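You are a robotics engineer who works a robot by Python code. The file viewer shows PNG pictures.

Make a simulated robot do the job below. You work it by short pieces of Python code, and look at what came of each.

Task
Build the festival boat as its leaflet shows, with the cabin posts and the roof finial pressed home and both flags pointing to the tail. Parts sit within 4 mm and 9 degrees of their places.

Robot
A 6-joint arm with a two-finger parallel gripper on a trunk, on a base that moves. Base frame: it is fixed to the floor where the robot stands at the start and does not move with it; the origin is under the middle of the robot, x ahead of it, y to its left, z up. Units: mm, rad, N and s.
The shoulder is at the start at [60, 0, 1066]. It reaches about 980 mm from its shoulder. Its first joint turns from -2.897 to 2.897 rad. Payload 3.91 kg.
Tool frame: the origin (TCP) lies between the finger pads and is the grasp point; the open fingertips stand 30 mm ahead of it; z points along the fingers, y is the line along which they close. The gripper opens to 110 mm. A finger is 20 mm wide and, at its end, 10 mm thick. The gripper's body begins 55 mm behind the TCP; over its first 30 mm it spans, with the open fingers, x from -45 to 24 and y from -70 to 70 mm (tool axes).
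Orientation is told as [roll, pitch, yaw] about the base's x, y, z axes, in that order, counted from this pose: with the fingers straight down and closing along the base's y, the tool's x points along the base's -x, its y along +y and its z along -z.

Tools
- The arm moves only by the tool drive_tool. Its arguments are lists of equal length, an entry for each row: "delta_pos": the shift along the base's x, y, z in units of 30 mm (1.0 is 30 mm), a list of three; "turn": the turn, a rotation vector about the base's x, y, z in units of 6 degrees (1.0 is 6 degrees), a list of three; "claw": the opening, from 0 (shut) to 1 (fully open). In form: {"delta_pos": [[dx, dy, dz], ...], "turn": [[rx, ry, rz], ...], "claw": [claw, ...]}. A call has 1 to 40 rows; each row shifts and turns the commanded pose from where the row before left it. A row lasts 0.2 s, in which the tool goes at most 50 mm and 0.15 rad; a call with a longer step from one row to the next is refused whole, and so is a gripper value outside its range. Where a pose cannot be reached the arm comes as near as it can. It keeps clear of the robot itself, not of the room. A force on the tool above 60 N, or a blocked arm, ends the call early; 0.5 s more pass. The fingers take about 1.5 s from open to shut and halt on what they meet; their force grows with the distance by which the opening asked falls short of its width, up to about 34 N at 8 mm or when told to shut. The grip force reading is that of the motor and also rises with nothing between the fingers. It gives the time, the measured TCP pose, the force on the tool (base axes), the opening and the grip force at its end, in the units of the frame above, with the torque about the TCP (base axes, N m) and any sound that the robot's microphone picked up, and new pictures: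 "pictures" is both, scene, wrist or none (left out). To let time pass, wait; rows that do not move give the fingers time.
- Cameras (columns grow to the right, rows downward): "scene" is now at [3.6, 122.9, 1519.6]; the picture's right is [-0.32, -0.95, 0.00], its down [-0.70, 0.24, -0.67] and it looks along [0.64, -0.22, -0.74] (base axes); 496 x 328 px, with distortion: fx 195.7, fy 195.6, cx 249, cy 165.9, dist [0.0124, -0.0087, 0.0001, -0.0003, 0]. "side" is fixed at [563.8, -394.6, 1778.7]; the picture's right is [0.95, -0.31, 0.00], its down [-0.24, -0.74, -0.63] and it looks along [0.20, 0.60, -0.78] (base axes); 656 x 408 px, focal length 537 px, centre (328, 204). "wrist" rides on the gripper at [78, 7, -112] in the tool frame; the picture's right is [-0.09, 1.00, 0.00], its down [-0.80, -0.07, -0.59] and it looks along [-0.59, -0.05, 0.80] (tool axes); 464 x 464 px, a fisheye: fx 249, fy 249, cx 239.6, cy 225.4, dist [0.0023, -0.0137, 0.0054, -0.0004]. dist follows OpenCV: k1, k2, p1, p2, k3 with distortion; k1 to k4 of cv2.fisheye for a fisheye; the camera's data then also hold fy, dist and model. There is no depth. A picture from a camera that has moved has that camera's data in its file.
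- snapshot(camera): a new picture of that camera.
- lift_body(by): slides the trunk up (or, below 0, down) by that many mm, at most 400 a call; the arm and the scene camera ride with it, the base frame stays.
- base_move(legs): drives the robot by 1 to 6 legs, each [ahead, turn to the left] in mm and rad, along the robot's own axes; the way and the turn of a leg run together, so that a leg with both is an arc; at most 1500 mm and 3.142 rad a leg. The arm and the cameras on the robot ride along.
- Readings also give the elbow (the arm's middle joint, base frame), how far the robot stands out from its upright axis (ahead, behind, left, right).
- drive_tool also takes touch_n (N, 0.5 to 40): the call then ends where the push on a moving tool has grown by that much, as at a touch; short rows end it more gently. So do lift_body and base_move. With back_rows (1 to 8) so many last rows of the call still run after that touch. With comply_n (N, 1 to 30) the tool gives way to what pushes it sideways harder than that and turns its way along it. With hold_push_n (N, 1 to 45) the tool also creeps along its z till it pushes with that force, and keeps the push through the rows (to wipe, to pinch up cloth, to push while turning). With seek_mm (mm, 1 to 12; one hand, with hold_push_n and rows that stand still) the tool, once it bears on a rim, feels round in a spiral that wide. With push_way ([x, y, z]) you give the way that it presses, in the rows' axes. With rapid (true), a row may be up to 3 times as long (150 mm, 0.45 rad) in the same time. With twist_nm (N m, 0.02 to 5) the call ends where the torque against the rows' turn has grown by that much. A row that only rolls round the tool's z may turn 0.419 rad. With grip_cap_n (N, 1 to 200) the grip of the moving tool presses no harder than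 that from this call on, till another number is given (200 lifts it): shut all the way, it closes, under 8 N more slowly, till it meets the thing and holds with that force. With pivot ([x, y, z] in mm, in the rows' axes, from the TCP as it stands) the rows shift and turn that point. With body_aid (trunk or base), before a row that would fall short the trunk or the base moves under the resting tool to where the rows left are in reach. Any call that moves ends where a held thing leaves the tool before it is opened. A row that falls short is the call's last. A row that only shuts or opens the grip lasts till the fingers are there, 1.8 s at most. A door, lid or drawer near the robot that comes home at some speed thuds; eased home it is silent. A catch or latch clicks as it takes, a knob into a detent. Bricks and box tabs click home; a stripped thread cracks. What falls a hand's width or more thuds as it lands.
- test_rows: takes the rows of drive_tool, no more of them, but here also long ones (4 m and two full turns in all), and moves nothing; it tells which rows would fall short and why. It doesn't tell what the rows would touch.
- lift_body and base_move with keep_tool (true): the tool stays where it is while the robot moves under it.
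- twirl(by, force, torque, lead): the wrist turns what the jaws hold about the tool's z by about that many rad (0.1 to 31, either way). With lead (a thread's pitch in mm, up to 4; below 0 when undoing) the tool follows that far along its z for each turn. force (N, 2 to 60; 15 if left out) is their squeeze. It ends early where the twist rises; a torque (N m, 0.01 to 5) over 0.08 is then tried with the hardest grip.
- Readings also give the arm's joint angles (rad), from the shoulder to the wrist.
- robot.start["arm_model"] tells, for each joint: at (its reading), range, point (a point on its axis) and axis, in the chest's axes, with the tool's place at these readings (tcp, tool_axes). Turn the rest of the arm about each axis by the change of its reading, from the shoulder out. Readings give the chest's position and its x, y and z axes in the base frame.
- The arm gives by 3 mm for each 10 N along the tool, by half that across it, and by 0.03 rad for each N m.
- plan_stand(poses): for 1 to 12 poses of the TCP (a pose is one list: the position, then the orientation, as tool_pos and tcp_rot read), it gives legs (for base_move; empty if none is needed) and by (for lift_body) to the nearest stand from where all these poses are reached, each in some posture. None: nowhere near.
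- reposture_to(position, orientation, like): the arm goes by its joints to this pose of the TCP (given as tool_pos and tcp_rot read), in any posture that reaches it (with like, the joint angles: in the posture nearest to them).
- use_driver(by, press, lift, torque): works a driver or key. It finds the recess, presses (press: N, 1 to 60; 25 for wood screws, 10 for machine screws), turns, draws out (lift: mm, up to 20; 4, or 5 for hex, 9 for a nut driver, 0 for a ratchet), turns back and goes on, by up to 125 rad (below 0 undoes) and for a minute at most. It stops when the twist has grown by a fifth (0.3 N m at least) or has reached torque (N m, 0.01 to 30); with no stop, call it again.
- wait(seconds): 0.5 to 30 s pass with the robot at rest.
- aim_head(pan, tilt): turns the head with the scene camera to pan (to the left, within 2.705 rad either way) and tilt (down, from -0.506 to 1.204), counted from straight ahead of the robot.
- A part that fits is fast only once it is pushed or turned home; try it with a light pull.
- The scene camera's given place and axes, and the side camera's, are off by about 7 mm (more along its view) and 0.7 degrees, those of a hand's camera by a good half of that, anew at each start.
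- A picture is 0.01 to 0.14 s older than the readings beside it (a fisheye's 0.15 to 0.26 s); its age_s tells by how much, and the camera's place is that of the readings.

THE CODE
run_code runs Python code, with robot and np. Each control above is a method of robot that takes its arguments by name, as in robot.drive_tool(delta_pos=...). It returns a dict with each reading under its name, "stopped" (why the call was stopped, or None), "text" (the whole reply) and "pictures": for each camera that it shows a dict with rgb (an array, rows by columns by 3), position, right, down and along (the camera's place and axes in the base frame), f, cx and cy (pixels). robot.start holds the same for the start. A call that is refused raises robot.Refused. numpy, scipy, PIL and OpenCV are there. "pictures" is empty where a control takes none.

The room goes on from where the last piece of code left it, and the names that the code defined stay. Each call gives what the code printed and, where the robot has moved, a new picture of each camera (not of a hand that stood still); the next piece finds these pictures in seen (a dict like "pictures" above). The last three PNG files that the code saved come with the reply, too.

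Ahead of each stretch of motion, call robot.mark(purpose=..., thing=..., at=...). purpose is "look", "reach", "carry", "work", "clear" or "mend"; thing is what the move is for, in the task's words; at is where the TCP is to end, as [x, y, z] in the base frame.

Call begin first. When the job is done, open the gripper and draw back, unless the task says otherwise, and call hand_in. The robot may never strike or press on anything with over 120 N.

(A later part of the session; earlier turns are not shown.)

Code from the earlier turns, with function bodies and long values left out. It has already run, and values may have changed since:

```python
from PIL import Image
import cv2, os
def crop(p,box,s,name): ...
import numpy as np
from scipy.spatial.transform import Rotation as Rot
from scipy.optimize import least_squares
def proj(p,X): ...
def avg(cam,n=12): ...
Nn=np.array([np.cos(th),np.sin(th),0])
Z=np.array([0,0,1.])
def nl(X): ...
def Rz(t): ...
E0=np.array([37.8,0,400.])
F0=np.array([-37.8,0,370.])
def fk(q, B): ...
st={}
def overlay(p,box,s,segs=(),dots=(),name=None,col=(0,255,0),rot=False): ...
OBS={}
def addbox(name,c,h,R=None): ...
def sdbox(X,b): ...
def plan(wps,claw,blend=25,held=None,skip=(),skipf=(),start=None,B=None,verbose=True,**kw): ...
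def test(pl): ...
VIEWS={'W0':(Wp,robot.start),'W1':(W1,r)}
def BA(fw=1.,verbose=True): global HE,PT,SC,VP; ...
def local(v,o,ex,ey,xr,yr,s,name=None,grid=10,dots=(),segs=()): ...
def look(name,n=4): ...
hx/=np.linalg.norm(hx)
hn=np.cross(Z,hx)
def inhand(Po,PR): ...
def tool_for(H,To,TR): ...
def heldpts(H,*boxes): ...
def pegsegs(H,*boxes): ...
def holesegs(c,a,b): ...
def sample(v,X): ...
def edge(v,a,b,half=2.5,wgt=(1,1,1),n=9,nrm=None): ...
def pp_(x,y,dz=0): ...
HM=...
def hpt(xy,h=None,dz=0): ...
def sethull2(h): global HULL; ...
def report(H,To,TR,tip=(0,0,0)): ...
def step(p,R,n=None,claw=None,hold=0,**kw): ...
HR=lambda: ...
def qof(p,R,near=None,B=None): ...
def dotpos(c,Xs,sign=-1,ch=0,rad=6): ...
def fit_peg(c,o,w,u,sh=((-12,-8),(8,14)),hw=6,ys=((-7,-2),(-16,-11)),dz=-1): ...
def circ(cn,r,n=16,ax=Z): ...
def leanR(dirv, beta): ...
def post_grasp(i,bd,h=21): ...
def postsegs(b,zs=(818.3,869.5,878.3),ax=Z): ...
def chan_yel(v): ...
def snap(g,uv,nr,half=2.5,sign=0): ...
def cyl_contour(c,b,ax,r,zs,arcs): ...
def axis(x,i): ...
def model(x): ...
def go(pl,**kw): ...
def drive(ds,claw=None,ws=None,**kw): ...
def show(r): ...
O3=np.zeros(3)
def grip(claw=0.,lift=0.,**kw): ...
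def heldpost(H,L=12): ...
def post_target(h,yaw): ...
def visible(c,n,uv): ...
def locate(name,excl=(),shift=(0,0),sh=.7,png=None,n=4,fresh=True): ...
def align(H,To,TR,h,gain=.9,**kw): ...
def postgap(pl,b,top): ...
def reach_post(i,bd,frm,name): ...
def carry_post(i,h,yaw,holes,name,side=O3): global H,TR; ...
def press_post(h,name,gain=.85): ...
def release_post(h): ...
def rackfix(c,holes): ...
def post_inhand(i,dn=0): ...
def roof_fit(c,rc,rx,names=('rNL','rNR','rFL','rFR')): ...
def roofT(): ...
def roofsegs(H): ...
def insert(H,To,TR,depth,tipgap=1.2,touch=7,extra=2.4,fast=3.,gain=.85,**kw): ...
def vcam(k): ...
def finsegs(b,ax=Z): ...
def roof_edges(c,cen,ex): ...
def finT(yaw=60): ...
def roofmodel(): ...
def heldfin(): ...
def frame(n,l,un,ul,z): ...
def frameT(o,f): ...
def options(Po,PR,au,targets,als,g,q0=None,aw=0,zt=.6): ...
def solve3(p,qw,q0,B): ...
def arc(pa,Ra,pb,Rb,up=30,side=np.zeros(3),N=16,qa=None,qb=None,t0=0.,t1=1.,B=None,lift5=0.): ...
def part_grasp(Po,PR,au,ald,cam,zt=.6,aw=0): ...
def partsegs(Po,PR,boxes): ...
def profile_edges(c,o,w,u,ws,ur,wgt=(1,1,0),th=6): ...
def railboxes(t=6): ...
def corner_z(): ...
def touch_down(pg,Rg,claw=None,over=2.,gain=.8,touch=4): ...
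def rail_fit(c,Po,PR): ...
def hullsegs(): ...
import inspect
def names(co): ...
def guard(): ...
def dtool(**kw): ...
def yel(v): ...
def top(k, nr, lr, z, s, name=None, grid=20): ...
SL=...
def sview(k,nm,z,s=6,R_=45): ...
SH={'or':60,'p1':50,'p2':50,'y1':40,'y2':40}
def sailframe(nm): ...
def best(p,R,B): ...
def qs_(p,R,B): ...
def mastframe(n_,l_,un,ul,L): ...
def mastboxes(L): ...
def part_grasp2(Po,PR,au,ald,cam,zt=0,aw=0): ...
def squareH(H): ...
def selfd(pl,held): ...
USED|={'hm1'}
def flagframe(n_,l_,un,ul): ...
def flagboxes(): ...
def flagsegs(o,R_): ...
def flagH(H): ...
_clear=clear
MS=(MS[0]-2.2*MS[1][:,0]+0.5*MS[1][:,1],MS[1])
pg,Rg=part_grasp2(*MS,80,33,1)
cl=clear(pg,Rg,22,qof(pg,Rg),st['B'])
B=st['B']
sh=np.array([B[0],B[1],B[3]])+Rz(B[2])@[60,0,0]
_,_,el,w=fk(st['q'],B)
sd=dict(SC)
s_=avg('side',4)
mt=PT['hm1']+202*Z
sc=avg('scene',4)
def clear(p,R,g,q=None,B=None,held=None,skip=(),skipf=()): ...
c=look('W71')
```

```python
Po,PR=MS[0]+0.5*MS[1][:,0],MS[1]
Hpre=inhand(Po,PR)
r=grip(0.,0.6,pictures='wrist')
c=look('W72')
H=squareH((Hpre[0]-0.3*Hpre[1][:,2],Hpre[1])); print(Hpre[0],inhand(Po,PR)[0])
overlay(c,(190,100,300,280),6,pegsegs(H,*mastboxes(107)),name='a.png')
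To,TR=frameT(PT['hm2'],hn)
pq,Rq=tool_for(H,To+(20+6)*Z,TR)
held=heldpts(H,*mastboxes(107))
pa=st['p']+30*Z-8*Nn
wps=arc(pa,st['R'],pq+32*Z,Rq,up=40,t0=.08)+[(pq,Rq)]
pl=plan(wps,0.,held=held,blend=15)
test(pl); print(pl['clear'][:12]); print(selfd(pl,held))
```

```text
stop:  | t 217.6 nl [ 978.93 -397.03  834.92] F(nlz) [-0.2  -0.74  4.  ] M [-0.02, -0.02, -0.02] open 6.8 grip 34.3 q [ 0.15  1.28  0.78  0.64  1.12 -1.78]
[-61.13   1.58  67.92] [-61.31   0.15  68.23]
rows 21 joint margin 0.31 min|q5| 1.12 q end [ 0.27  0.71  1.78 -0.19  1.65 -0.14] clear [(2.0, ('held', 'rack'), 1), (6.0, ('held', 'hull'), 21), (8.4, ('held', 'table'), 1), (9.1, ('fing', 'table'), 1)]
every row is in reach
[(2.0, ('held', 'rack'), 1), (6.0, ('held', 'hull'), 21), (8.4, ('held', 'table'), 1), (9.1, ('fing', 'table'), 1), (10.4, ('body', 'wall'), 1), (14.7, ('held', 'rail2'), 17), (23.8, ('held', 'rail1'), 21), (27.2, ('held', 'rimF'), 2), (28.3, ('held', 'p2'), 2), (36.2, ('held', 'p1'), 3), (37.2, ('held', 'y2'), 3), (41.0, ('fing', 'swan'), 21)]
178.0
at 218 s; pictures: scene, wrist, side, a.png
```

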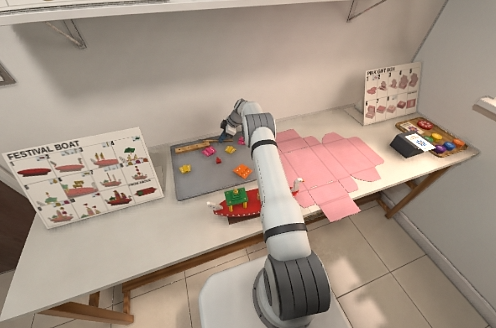

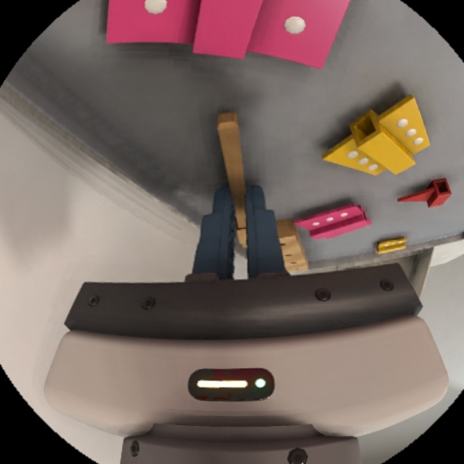

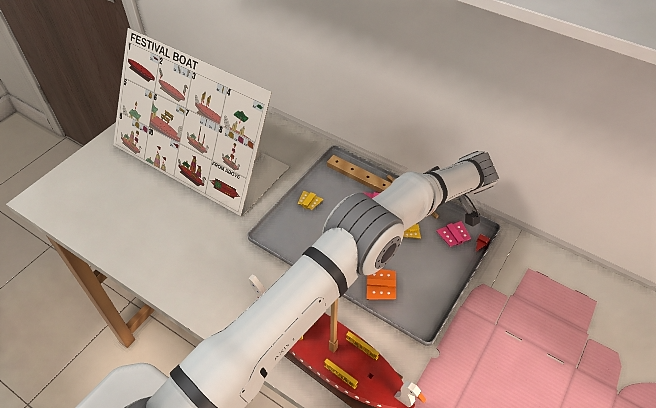

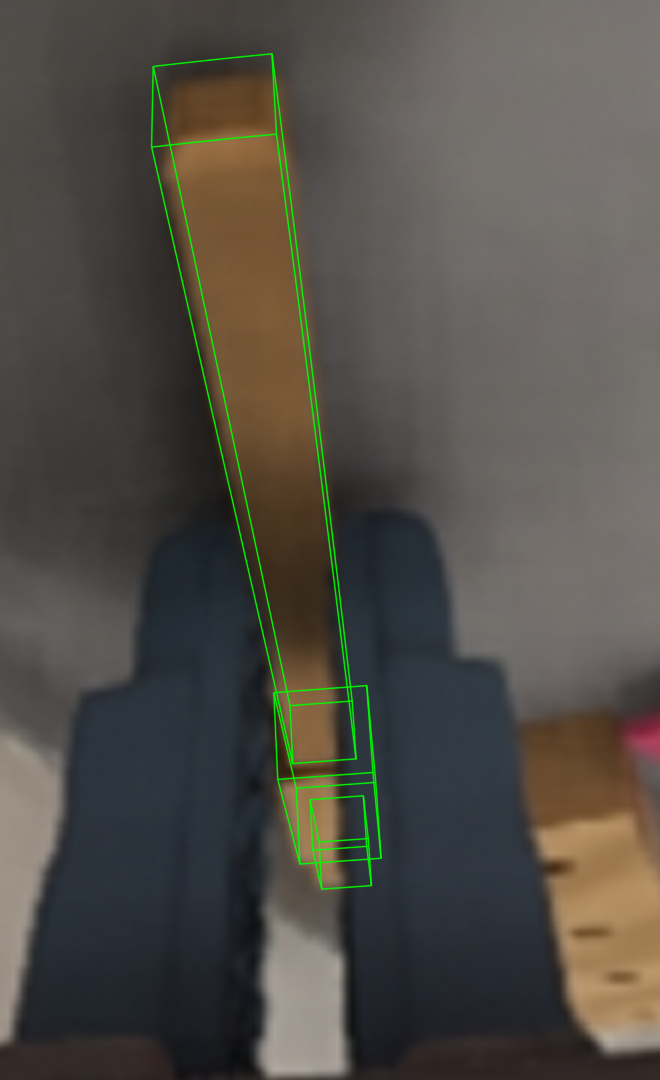

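```python
pa=st['p']+32*Z
wps=arc(pa,st['R'],pq+34*Z,Rq,up=42,t0=.1)+[(pq,Rq)]
pl=plan(wps,0.,held=held,blend=14); print(pl['clear'][:8])
assert pl['clear'][0][0]>2.4
robot.mark(purpose='carry',thing='short mast',at=tool_for(H,To,TR)[0].tolist())
r=go(pl)
c=look('W73')
report(H,To,TR,(0,-20,0))
def boatsegs():
    s=[]
    for s_ in(-33,33): s+=partsegs(*frameT(hpt((46,s_)),hn),railboxes(7)[1:2])
    return s
segs=pegsegs(H,*mastboxes(107))+boatsegs()+holesegs(PT['hm2'],4.2,4.2)+partsegs(*frameT(PT['hm1'],hn),mastboxes(167)[1:])
overlay(c,(200,170,380,290),6,segs,name='a.png'); crop(c,(200,170,380,290),6,'b.png')
def sidecam(n=6):
    sd=dict(SC); s_=avg('side',n); sd['rgb']=s_['rgb']; sd['f32']=s_['f32']; return sd
sd=sidecam(); overlay(sd,(310,280,420,400),8,segs,name='c.png')
```

```text
rows 22 joint margin 0.31 min|q5| 1.13 q end [ 0.27  0.71  1.78 -0.19  1.65 -0.14] clear [(4.2, ('held', 'rack'), 1), (6.0, ('held', 'hull'), 22), (8.2, ('body', 'wall'), 1), (8.2, ('held', 'table'), 1)]
[(4.2, ('held', 'rack'), 1), (6.0, ('held', 'hull'), 22), (8.2, ('body', 'wall'), 1), (8.2, ('held', 'table'), 1), (8.4, ('held', 'rimF'), 1), (17.2, ('held', 'rail2'), 18), (23.8, ('held', 'rail1'), 22), (37.5, ('held', 'p2'), 3)]
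stop:  | t 222.4 nl [ 570.74 -520.77  962.56] F(nlz) [0.07 0.58 0.4 ] M [-0.01, 0.01, 0.01] open 6.8 grip 34.2 q [ 0.27  0.72  1.78 -0.2   1.65 -0.13]
   off target nlz [ 0.17  0.12 -0.83] deg 0.26
tip - target (along, across, up): 0.63 0.25 5.01  tilt deg about (along, across, up): 0.02 -0.27 0.07
at 222 s; pictures: scene, wrist, side, a.png, b.png, c.png
```

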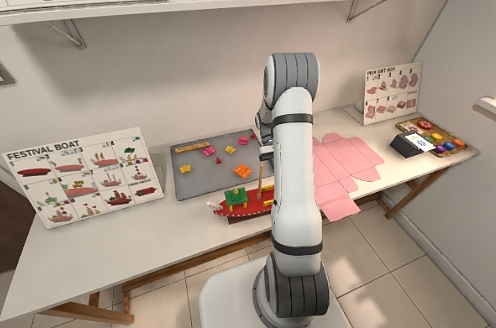

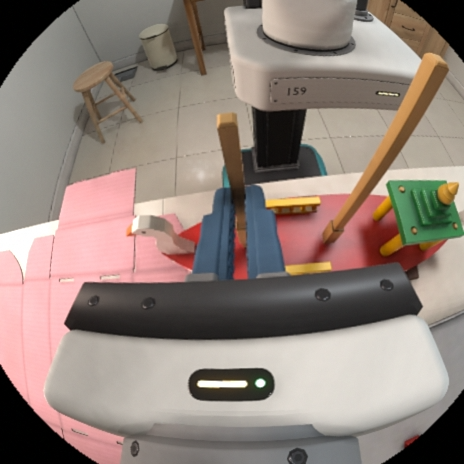

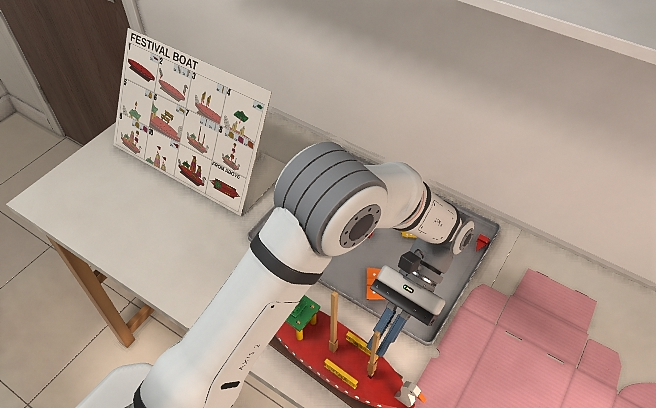

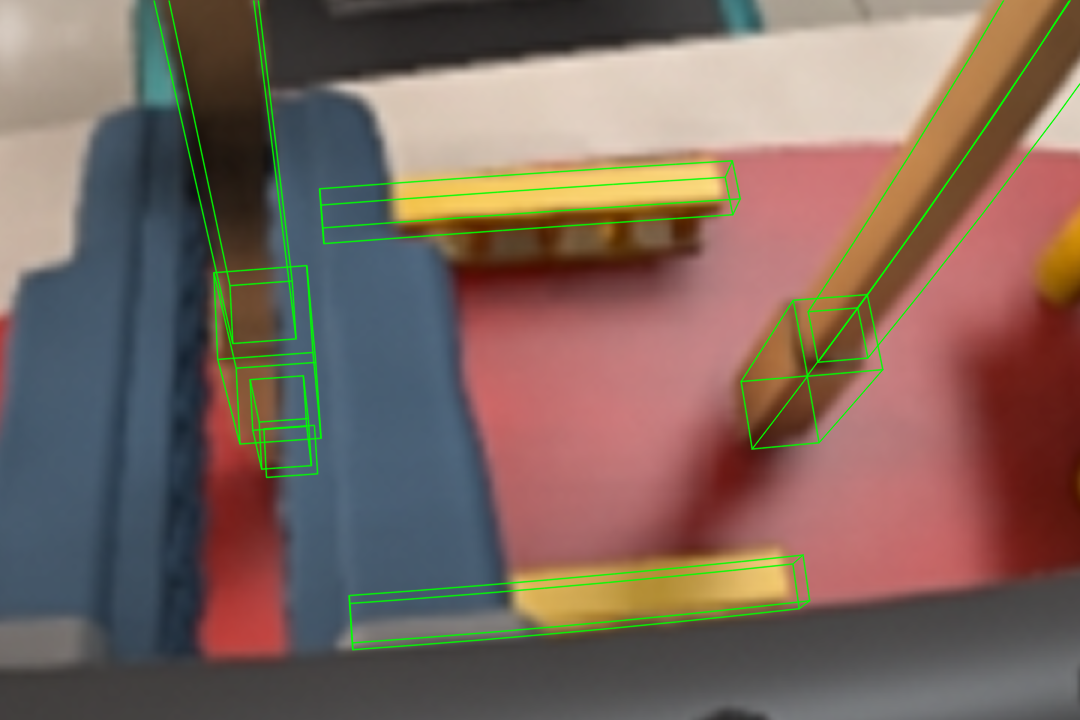

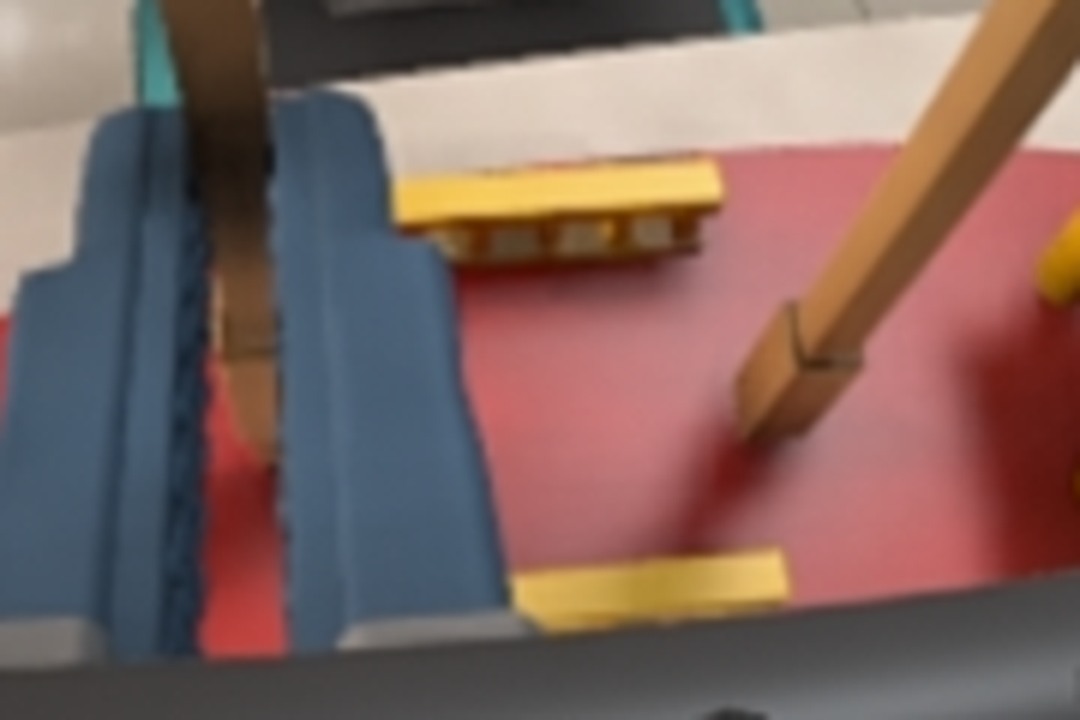

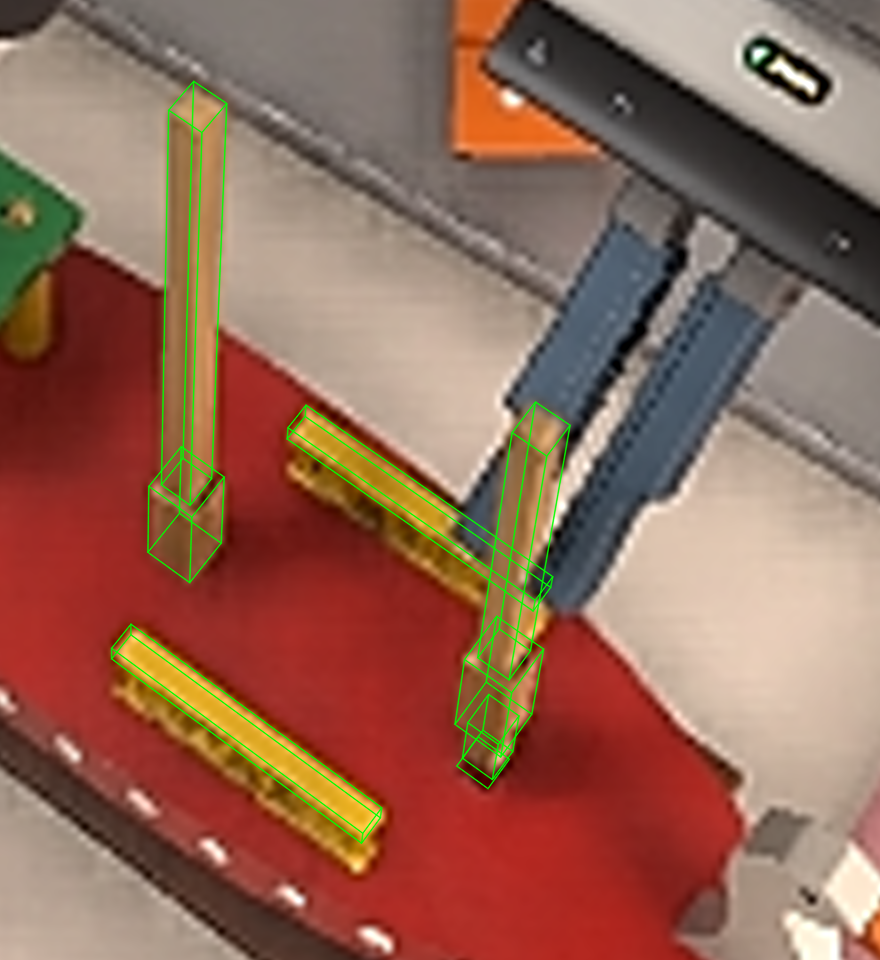

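```python
def hview(c,dz,xr=(-20,110),yr=(-45,45),s=6,h=None):
    return local(c,hpt((0,0),dz=dz),-hx,-hn,(-xr[1],-xr[0]),yr,s)
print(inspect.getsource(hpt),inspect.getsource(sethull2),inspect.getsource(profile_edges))
ims=[hview(vcam('W62'),22,(-10,130)),hview(c,22,(-10,130))]
Image.fromarray(np.vstack(ims)).save('a.png')
ims=[hview(vcam('W62'),62,(-135,-35),s=6),hview(c,62,(-135,-35),s=6)]
Image.fromarray(np.hstack(ims)).save('b.png')
print(HM)
```

```text
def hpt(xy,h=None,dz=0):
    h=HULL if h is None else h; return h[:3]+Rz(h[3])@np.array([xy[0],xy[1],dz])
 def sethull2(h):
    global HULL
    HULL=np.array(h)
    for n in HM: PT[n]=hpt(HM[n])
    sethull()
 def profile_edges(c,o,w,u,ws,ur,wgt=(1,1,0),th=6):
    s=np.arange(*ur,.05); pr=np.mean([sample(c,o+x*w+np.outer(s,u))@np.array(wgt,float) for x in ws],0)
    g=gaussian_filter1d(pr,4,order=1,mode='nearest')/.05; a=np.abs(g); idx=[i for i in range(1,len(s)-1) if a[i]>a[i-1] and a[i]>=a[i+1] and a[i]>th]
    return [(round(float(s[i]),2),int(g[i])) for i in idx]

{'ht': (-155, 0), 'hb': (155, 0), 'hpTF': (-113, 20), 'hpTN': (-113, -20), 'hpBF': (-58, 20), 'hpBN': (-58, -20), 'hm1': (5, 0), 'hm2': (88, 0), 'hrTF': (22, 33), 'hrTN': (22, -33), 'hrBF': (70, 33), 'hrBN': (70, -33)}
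at 222 s; pictures: a.png, b.png
```

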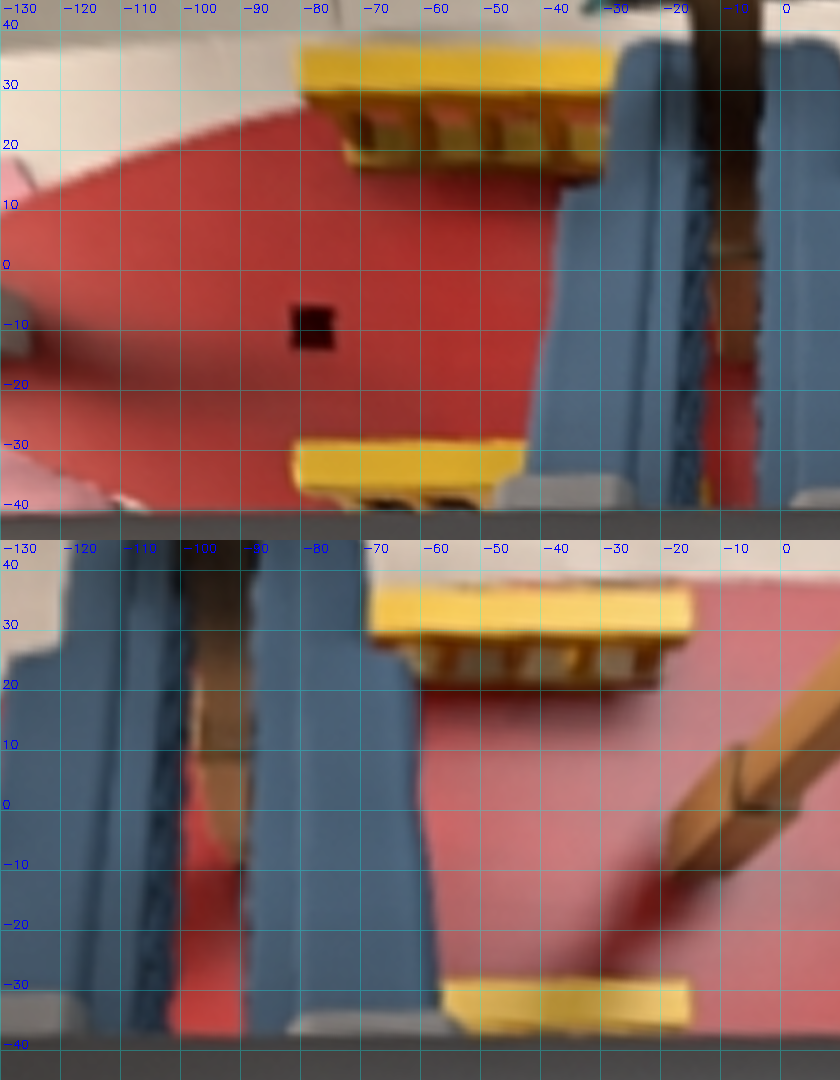

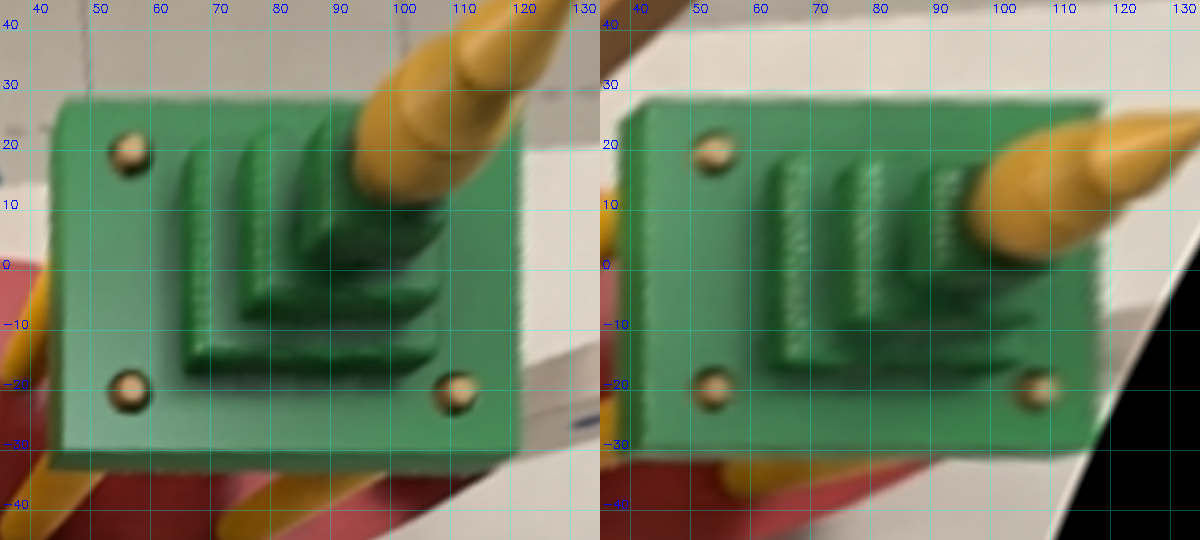

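```python
sd=sidecam(16)
im=local(sd,hpt((0,0)),hx,Z,(-20,120),(-20,215),5,grid=10)
im2=local(sd,hpt((0,0)),hx,Z,(65,115),(-15,70),14,grid=5)
Image.fromarray(im).save('a.png'); Image.fromarray(im2).save('b.png')
crop(sd,(352,345,392,392),20,'c.png')
```

```text
at 222 s; pictures: a.png, b.png, c.png
```

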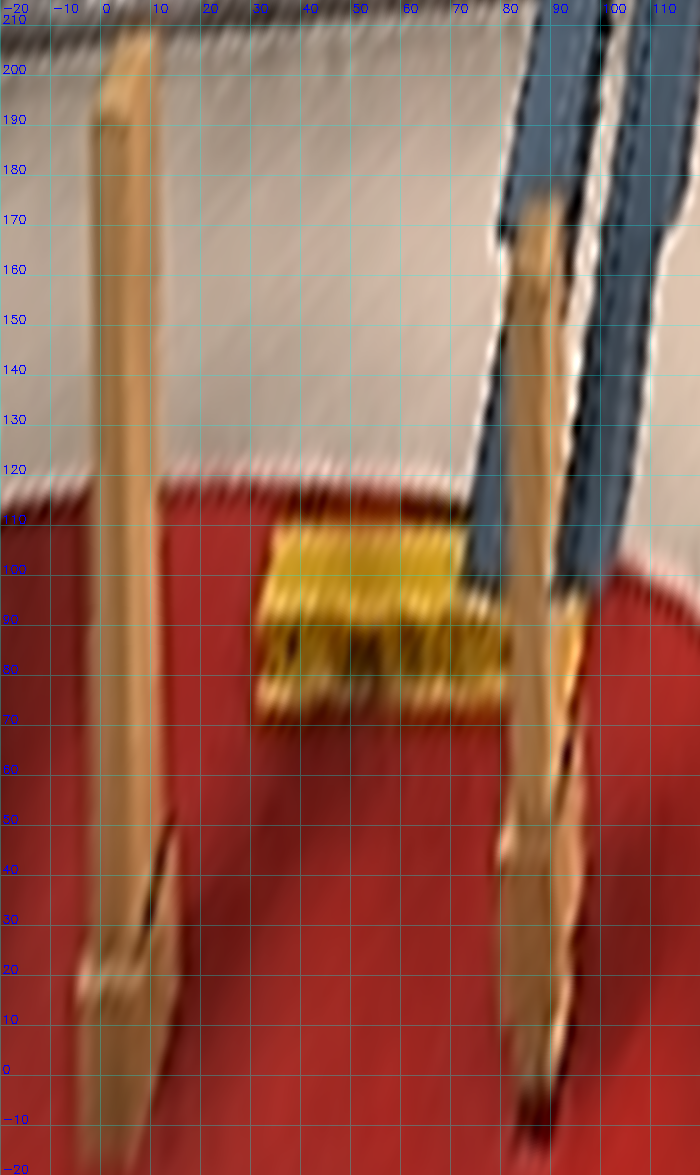

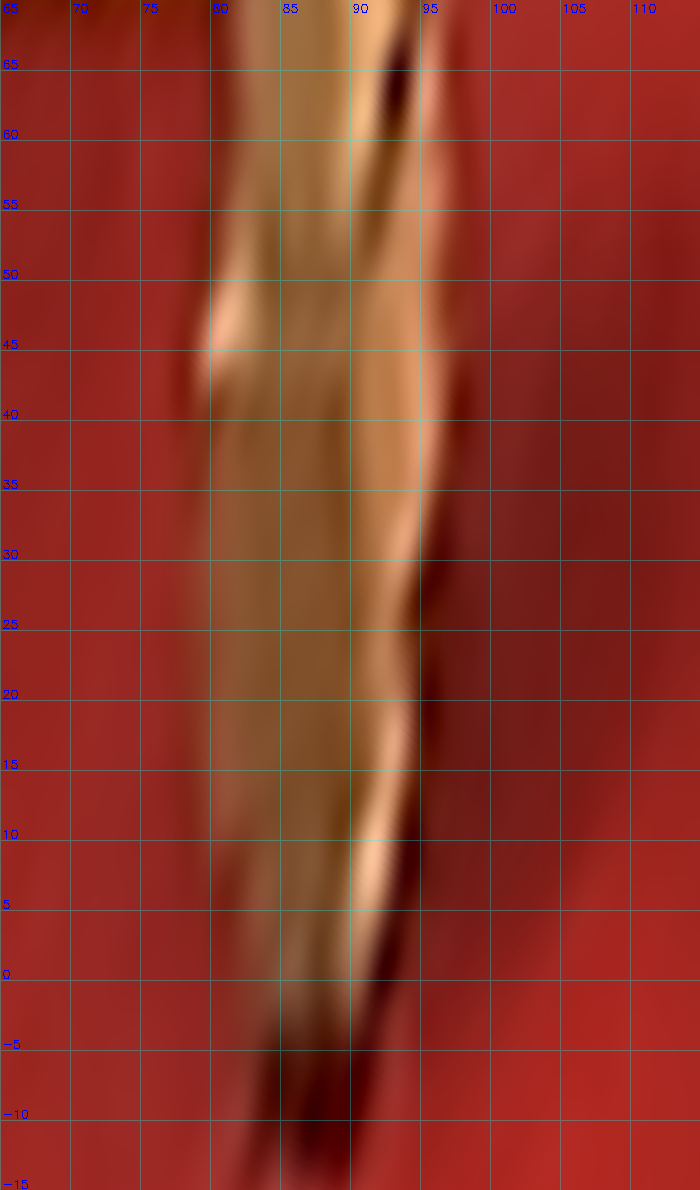

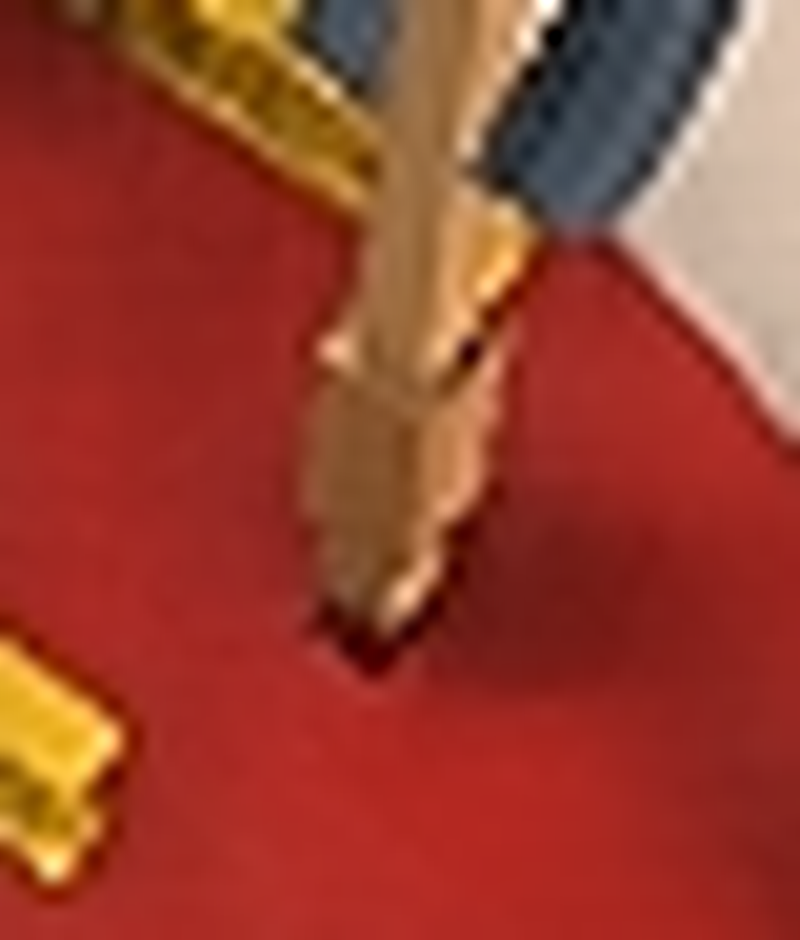

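```python
To=PT['hm2']+1.45*hx-1.0*hn
r=insert(H,To,TR,20,touch=7,gain=.9)
c=look('W74'); crop(c,(200,170,380,290),5,'b.png')
sd=sidecam(8); crop(sd,(310,280,420,400),7,'c.png')
```

```text
stop: stopped in row 16: the force on the tool changed by as much  | t 226.1 nl [ 570.38 -522.26  939.71] F(nlz) [-0.4  -0.83  1.8 ] M [-0.06, 0.03, -0.01] open 6.8 grip 34.0 q [ 0.27  0.76  1.78 -0.19  1.6  -0.13]
tip - target (along, across, up): -0.44 0.99 2.29  tilt deg about (along, across, up): 0.07 0.23 -0.03
at 226 s; pictures: scene, wrist, side, b.png, c.png
```

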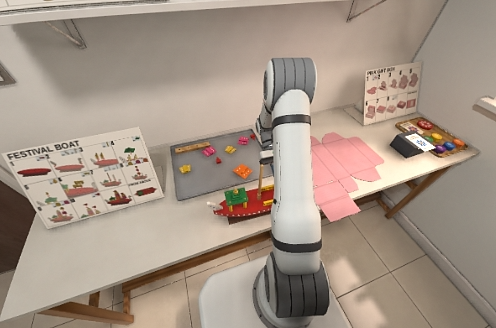

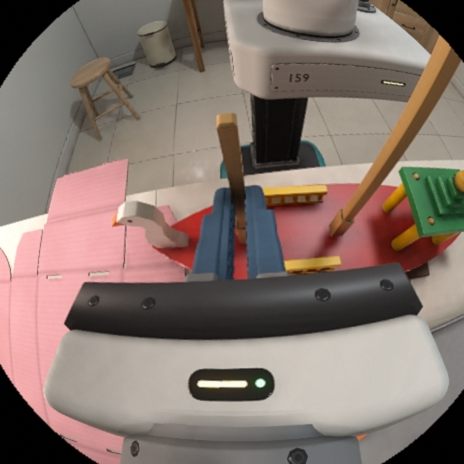

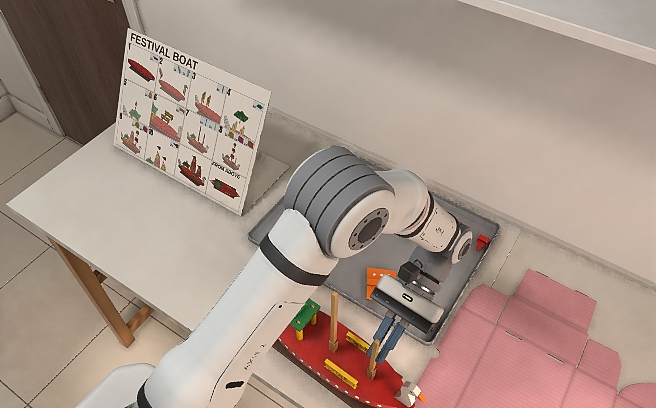

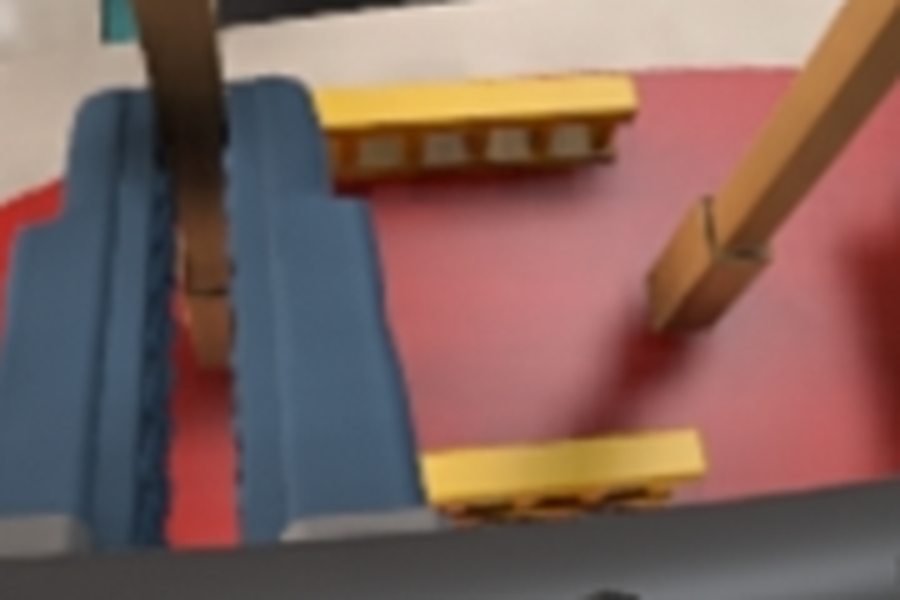

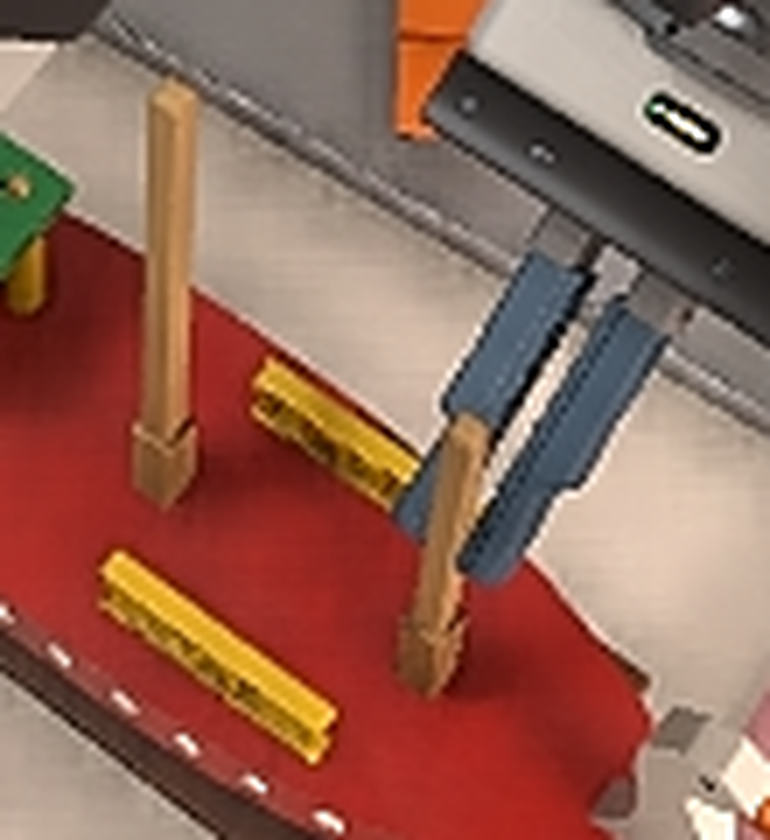

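```python
USED|={'hm2'}
addbox('mast2',PT['hm2']+71*Z,(6,6,71),np.c_[hx,hn,Z])
SD={'or':(21,15,38,33),'p1':(18.5,12.5,32.5,27),'p2':(18.5,12.5,32.5,27),'y1':(15,10,26,19),'y2':(15,10,26,19)}
def sailsegs(nm,o,R_):
    h=SH[nm]; dw,du,b,t=SD[nm]; s=partsegs(o,R_,[((-7,0,-7),(7,h,7))])
    for sg in(1,-1):
        q=[o+R_@np.array(x) for x in((7*sg,0,1.5),(b*sg,0,1.5),(t*sg,h,1.5),(7*sg,h,1.5))]; s+=[(q[i],q[i+1]) for i in range(3)]
    return s
def saildots(nm):
    dw,du,b,t=SD[nm]; return np.array([(sg*dw,SH[nm]/2+k*du,1.8) for sg in(-1,1) for k in(-1,0,1)])
def finddots(c,X,rad=3.,ex=None,ey=None):
    """white dots near the 3-D points X; returns their pixels"""
    f=c['f32'] if 'f32' in c else c['rgb'].astype(float); out=[]
    for x in X:
        u=proj(c,x)[0]; sc=c['f']/np.linalg.norm(x-c['position']); r_=int(np.ceil(rad*sc*1.5))+1; ok=True
        for it in range(3):
            i0,j0=int(round(u[1])),int(round(u[0]))
            if not(r_<i0<f.shape[0]-r_-1 and r_<j0<f.shape[1]-r_-1): ok=False; break
            p_=f[i0-r_:i0+r_+1,j0-r_:j0+r_+1]; m=p_.min(2); sat=m/(p_.max(2)+1)
            m=m*(sat>.25); lo=np.percentile(m,30); hi=m.max()
            if hi-lo<35: ok=False; break
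            mk=(m>lo+.45*(hi-lo)).astype(np.uint8); n_,lab=cv2.connectedComponents(mk); k=lab[np.unravel_index(np.argmax(m),m.shape)]
            wt=cv2.dilate((lab==k).astype(np.uint8),np.ones((3,3),np.uint8))*np.clip((m-lo)/(.6*(hi-lo)),0,1)
            jj,ii=np.meshgrid(np.arange(-r_,r_+1),np.arange(-r_,r_+1)); u=np.array([j0+(wt*jj).sum()/wt.sum(),i0+(wt*ii).sum()/wt.sum()])
        out.append(u if ok else [np.nan,np.nan])
    return np.array(out)
def fitsail(c,nm,o,R_,png=None,use=None,freez=False):
    P_=saildots(nm); uv=finddots(c,o+P_@R_.T); ok=np.isfinite(uv[:,0])
    if use is not None: ok&=np.array(use,bool)
    def un(x): Rr=Rot.from_rotvec(x[2]*R_[:,2]).as_matrix()@R_; return o+x[0]*R_[:,0]+x[1]*R_[:,1]+(x[3]*R_[:,2] if freez else 0),Rr
    def res(x): o2,R2=un(x); return np.r_[(proj(c,o2+P_@R2.T)-uv)[ok].ravel(),x[3]*1e-3]
    s=least_squares(res,np.zeros(4),loss='soft_l1',f_scale=.4); o2,R2=un(s.x)
    print(nm,'dw %.2f du %.2f rot %.2f deg df %.2f'%(s.x[0],s.x[1],np.degrees(s.x[2]),s.x[3]),'n',ok.astype(int),'res',np.linalg.norm(res(s.x)[:-1].reshape(-1,2),axis=1).round(2))
    if png:
        q=proj(c,o2+SH[nm]/2*R2[:,1])[0]; x0,y0=int(q[0]-90),int(q[1]-70)
        overlay(c,(x0,y0,x0+180,y0+140),5,sailsegs(nm,o2,R2),dots=list(o2+P_@R2.T),name=png)
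    return o2,R2
def vc32(k):
    c_v=dict(vcam(k)); c_v['f32']=VIEWS[k][0]['f32']; return c_v
SF={nm:sailframe(nm) for nm in SL}
for k in('W55','W58','W59','W54'): 
    try: o,R_=fitsail(vc32(k),'or',*SF['or'],png='a.png' if k=='W55' else None,freez=True)
    except Exception as e: print(k,e)
SF['or']=fitsail(vc32('W55'),'or',*SF['or'])
Po,PR=SF['or']; pg,Rg=part_grasp2(Po,PR,22,31,1,zt=9.1)
ps,Rs_=st['p'].copy(),st['R'].copy(); pa=ps-24*Rs_[:,2]+6*Nn; pb=pg+18*Z
wps=arc(pa,Rs_,pb,Rg,up=10,t0=.1,side=15*Nn)
pl=plan(wps,.22,start=(ps,Rs_,st['q'],.22)); test(pl); print(pl['clear'][:8])
```

```text
or dw 0.15 du 0.56 rot 0.44 deg df -0.06 n [1 1 1 1 1 1] res [0.34 0.13 0.22 0.29 0.08 0.36]
or dw -2.38 du 0.59 rot 0.08 deg df -2.21 n [1 1 1 1 1 1] res [0.16 0.08 0.14 0.18 0.04 0.25]
or dw -1.15 du 1.16 rot 0.39 deg df 0.57 n [1 1 1 1 1 1] res [0.15 0.18 0.18 0.21 0.05 0.19]
or dw 0.20 du 0.43 rot 0.41 deg df -0.79 n [1 1 1 1 1 1] res [0.32 0.09 0.27 0.27 0.06 0.32]
or dw 0.19 du 0.54 rot 0.44 deg df 0.00 n [1 1 1 1 1 1] res [0.32 0.1  0.23 0.32 0.07 0.36]
rows 24 joint margin 0.34 min|q5| 1.12 q end [ 0.23  0.85  1.61  0.42  1.12 -2.62] clear [(5.4, ('fing', 'mast2'), 1), (13.6, ('fing', 'or'), 24), (27.9, ('fing', 'table'), 24), (28.8, ('fing', 'swan'), 1)]
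every row is in reach
[(5.4, ('fing', 'mast2'), 1), (13.6, ('fing', 'or'), 24), (27.9, ('fing', 'table'), 24), (28.8, ('fing', 'swan'), 1), (40.4, ('fing', 'rimN'), 24), (51.0, ('fing', 'mast1'), 1), (51.1, ('fing', 'rail2'), 1), (64.7, ('fing', 'hull'), 5)]
at 226 s; pictures: scene, wrist, side, a.png
```

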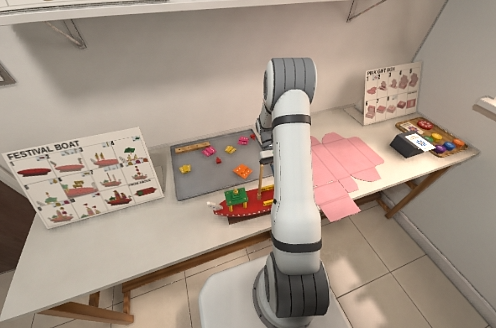

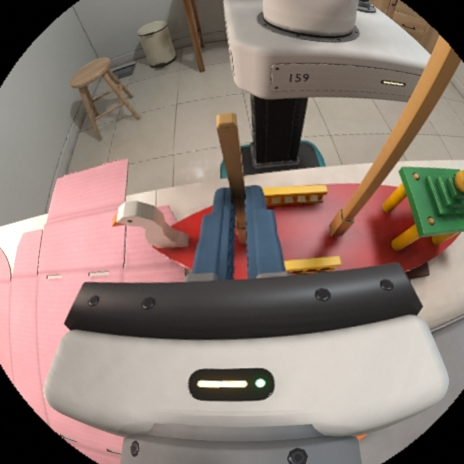

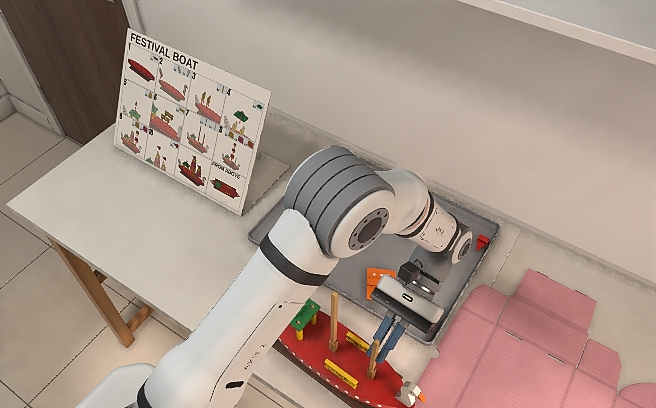

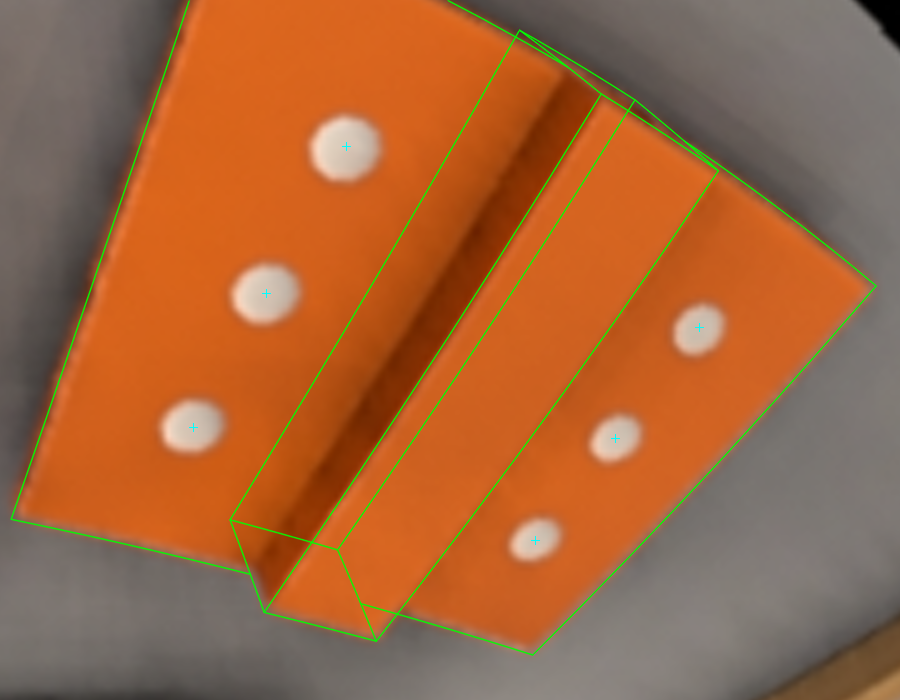

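```python
robot.mark(purpose='clear',thing='short mast',at=pa.tolist())
r=drive([O3],[0.21],pictures='wrist')
c=look('W75')
segs=boatsegs()+partsegs(*frameT(PT['hm2'],hn),mastboxes(107)[1:])+partsegs(*frameT(PT['hm1'],hn),mastboxes(167)[1:])
overlay(c,(190,100,380,290),5,segs,name='b.png')
robot.mark(purpose='reach',thing='orange sail',at=pg.tolist())
pl=plan(wps,.21); assert pl['clear'][0][0]>3 and pl['margin']>.1
r=go(pl)
c=look('W76'); c['f32']=VIEWS['W76'][0]['f32']
o,R_=fitsail(c,'or',Po,PR,'a.png'); fitsail(c,'or',Po,PR,freez=True)
sd=sidecam(12); Image.fromarray(local(sd,hpt((0,0)),hx,Z,(-20,120),(-20,215),4,grid=10)).save('c.png')
```

```text
stop:  | t 226.6 nl [ 570.6  -522.29  939.33] F(nlz) [-0.94  0.1   0.4 ] M [-0.02, -0.01, -0.01] open 22.8 grip 0.1 q [ 0.27  0.76  1.78 -0.19  1.6  -0.13]
    mean force: [-0.06, -0.35, 0.34]
rows 24 joint margin 0.34 min|q5| 1.12 q end [ 0.23  0.85  1.61  0.42  1.12 -2.62] clear [(4.9, ('fing', 'mast2'), 1), (13.6, ('fing', 'or'), 24), (27.9, ('fing', 'table'), 24), (29.3, ('fing', 'swan'), 1)]
stop:  | t 232.0 nl [ 737.98 -430.83  861.23] F(nlz) [-0.9  -0.82 -0.5 ] M [0.01, 0.01, 0.01] open 22.8 grip 0.1 q [ 0.23  0.85  1.61  0.42  1.11 -2.62]
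   off target nlz [-0.76  0.65 -1.03] deg 0.18
or dw 0.73 du -0.76 rot -0.01 deg df 0.00 n [1 1 1 1 1 1] res [0.42 0.41 0.21 0.22 0.34 0.37]
or dw 0.75 du 0.05 rot -0.08 deg df 0.70 n [1 1 1 1 1 1] res [0.22 0.18 0.28 0.33 0.17 0.14]
at 232 s; pictures: scene, wrist, side, b.png, a.png, c.png
```

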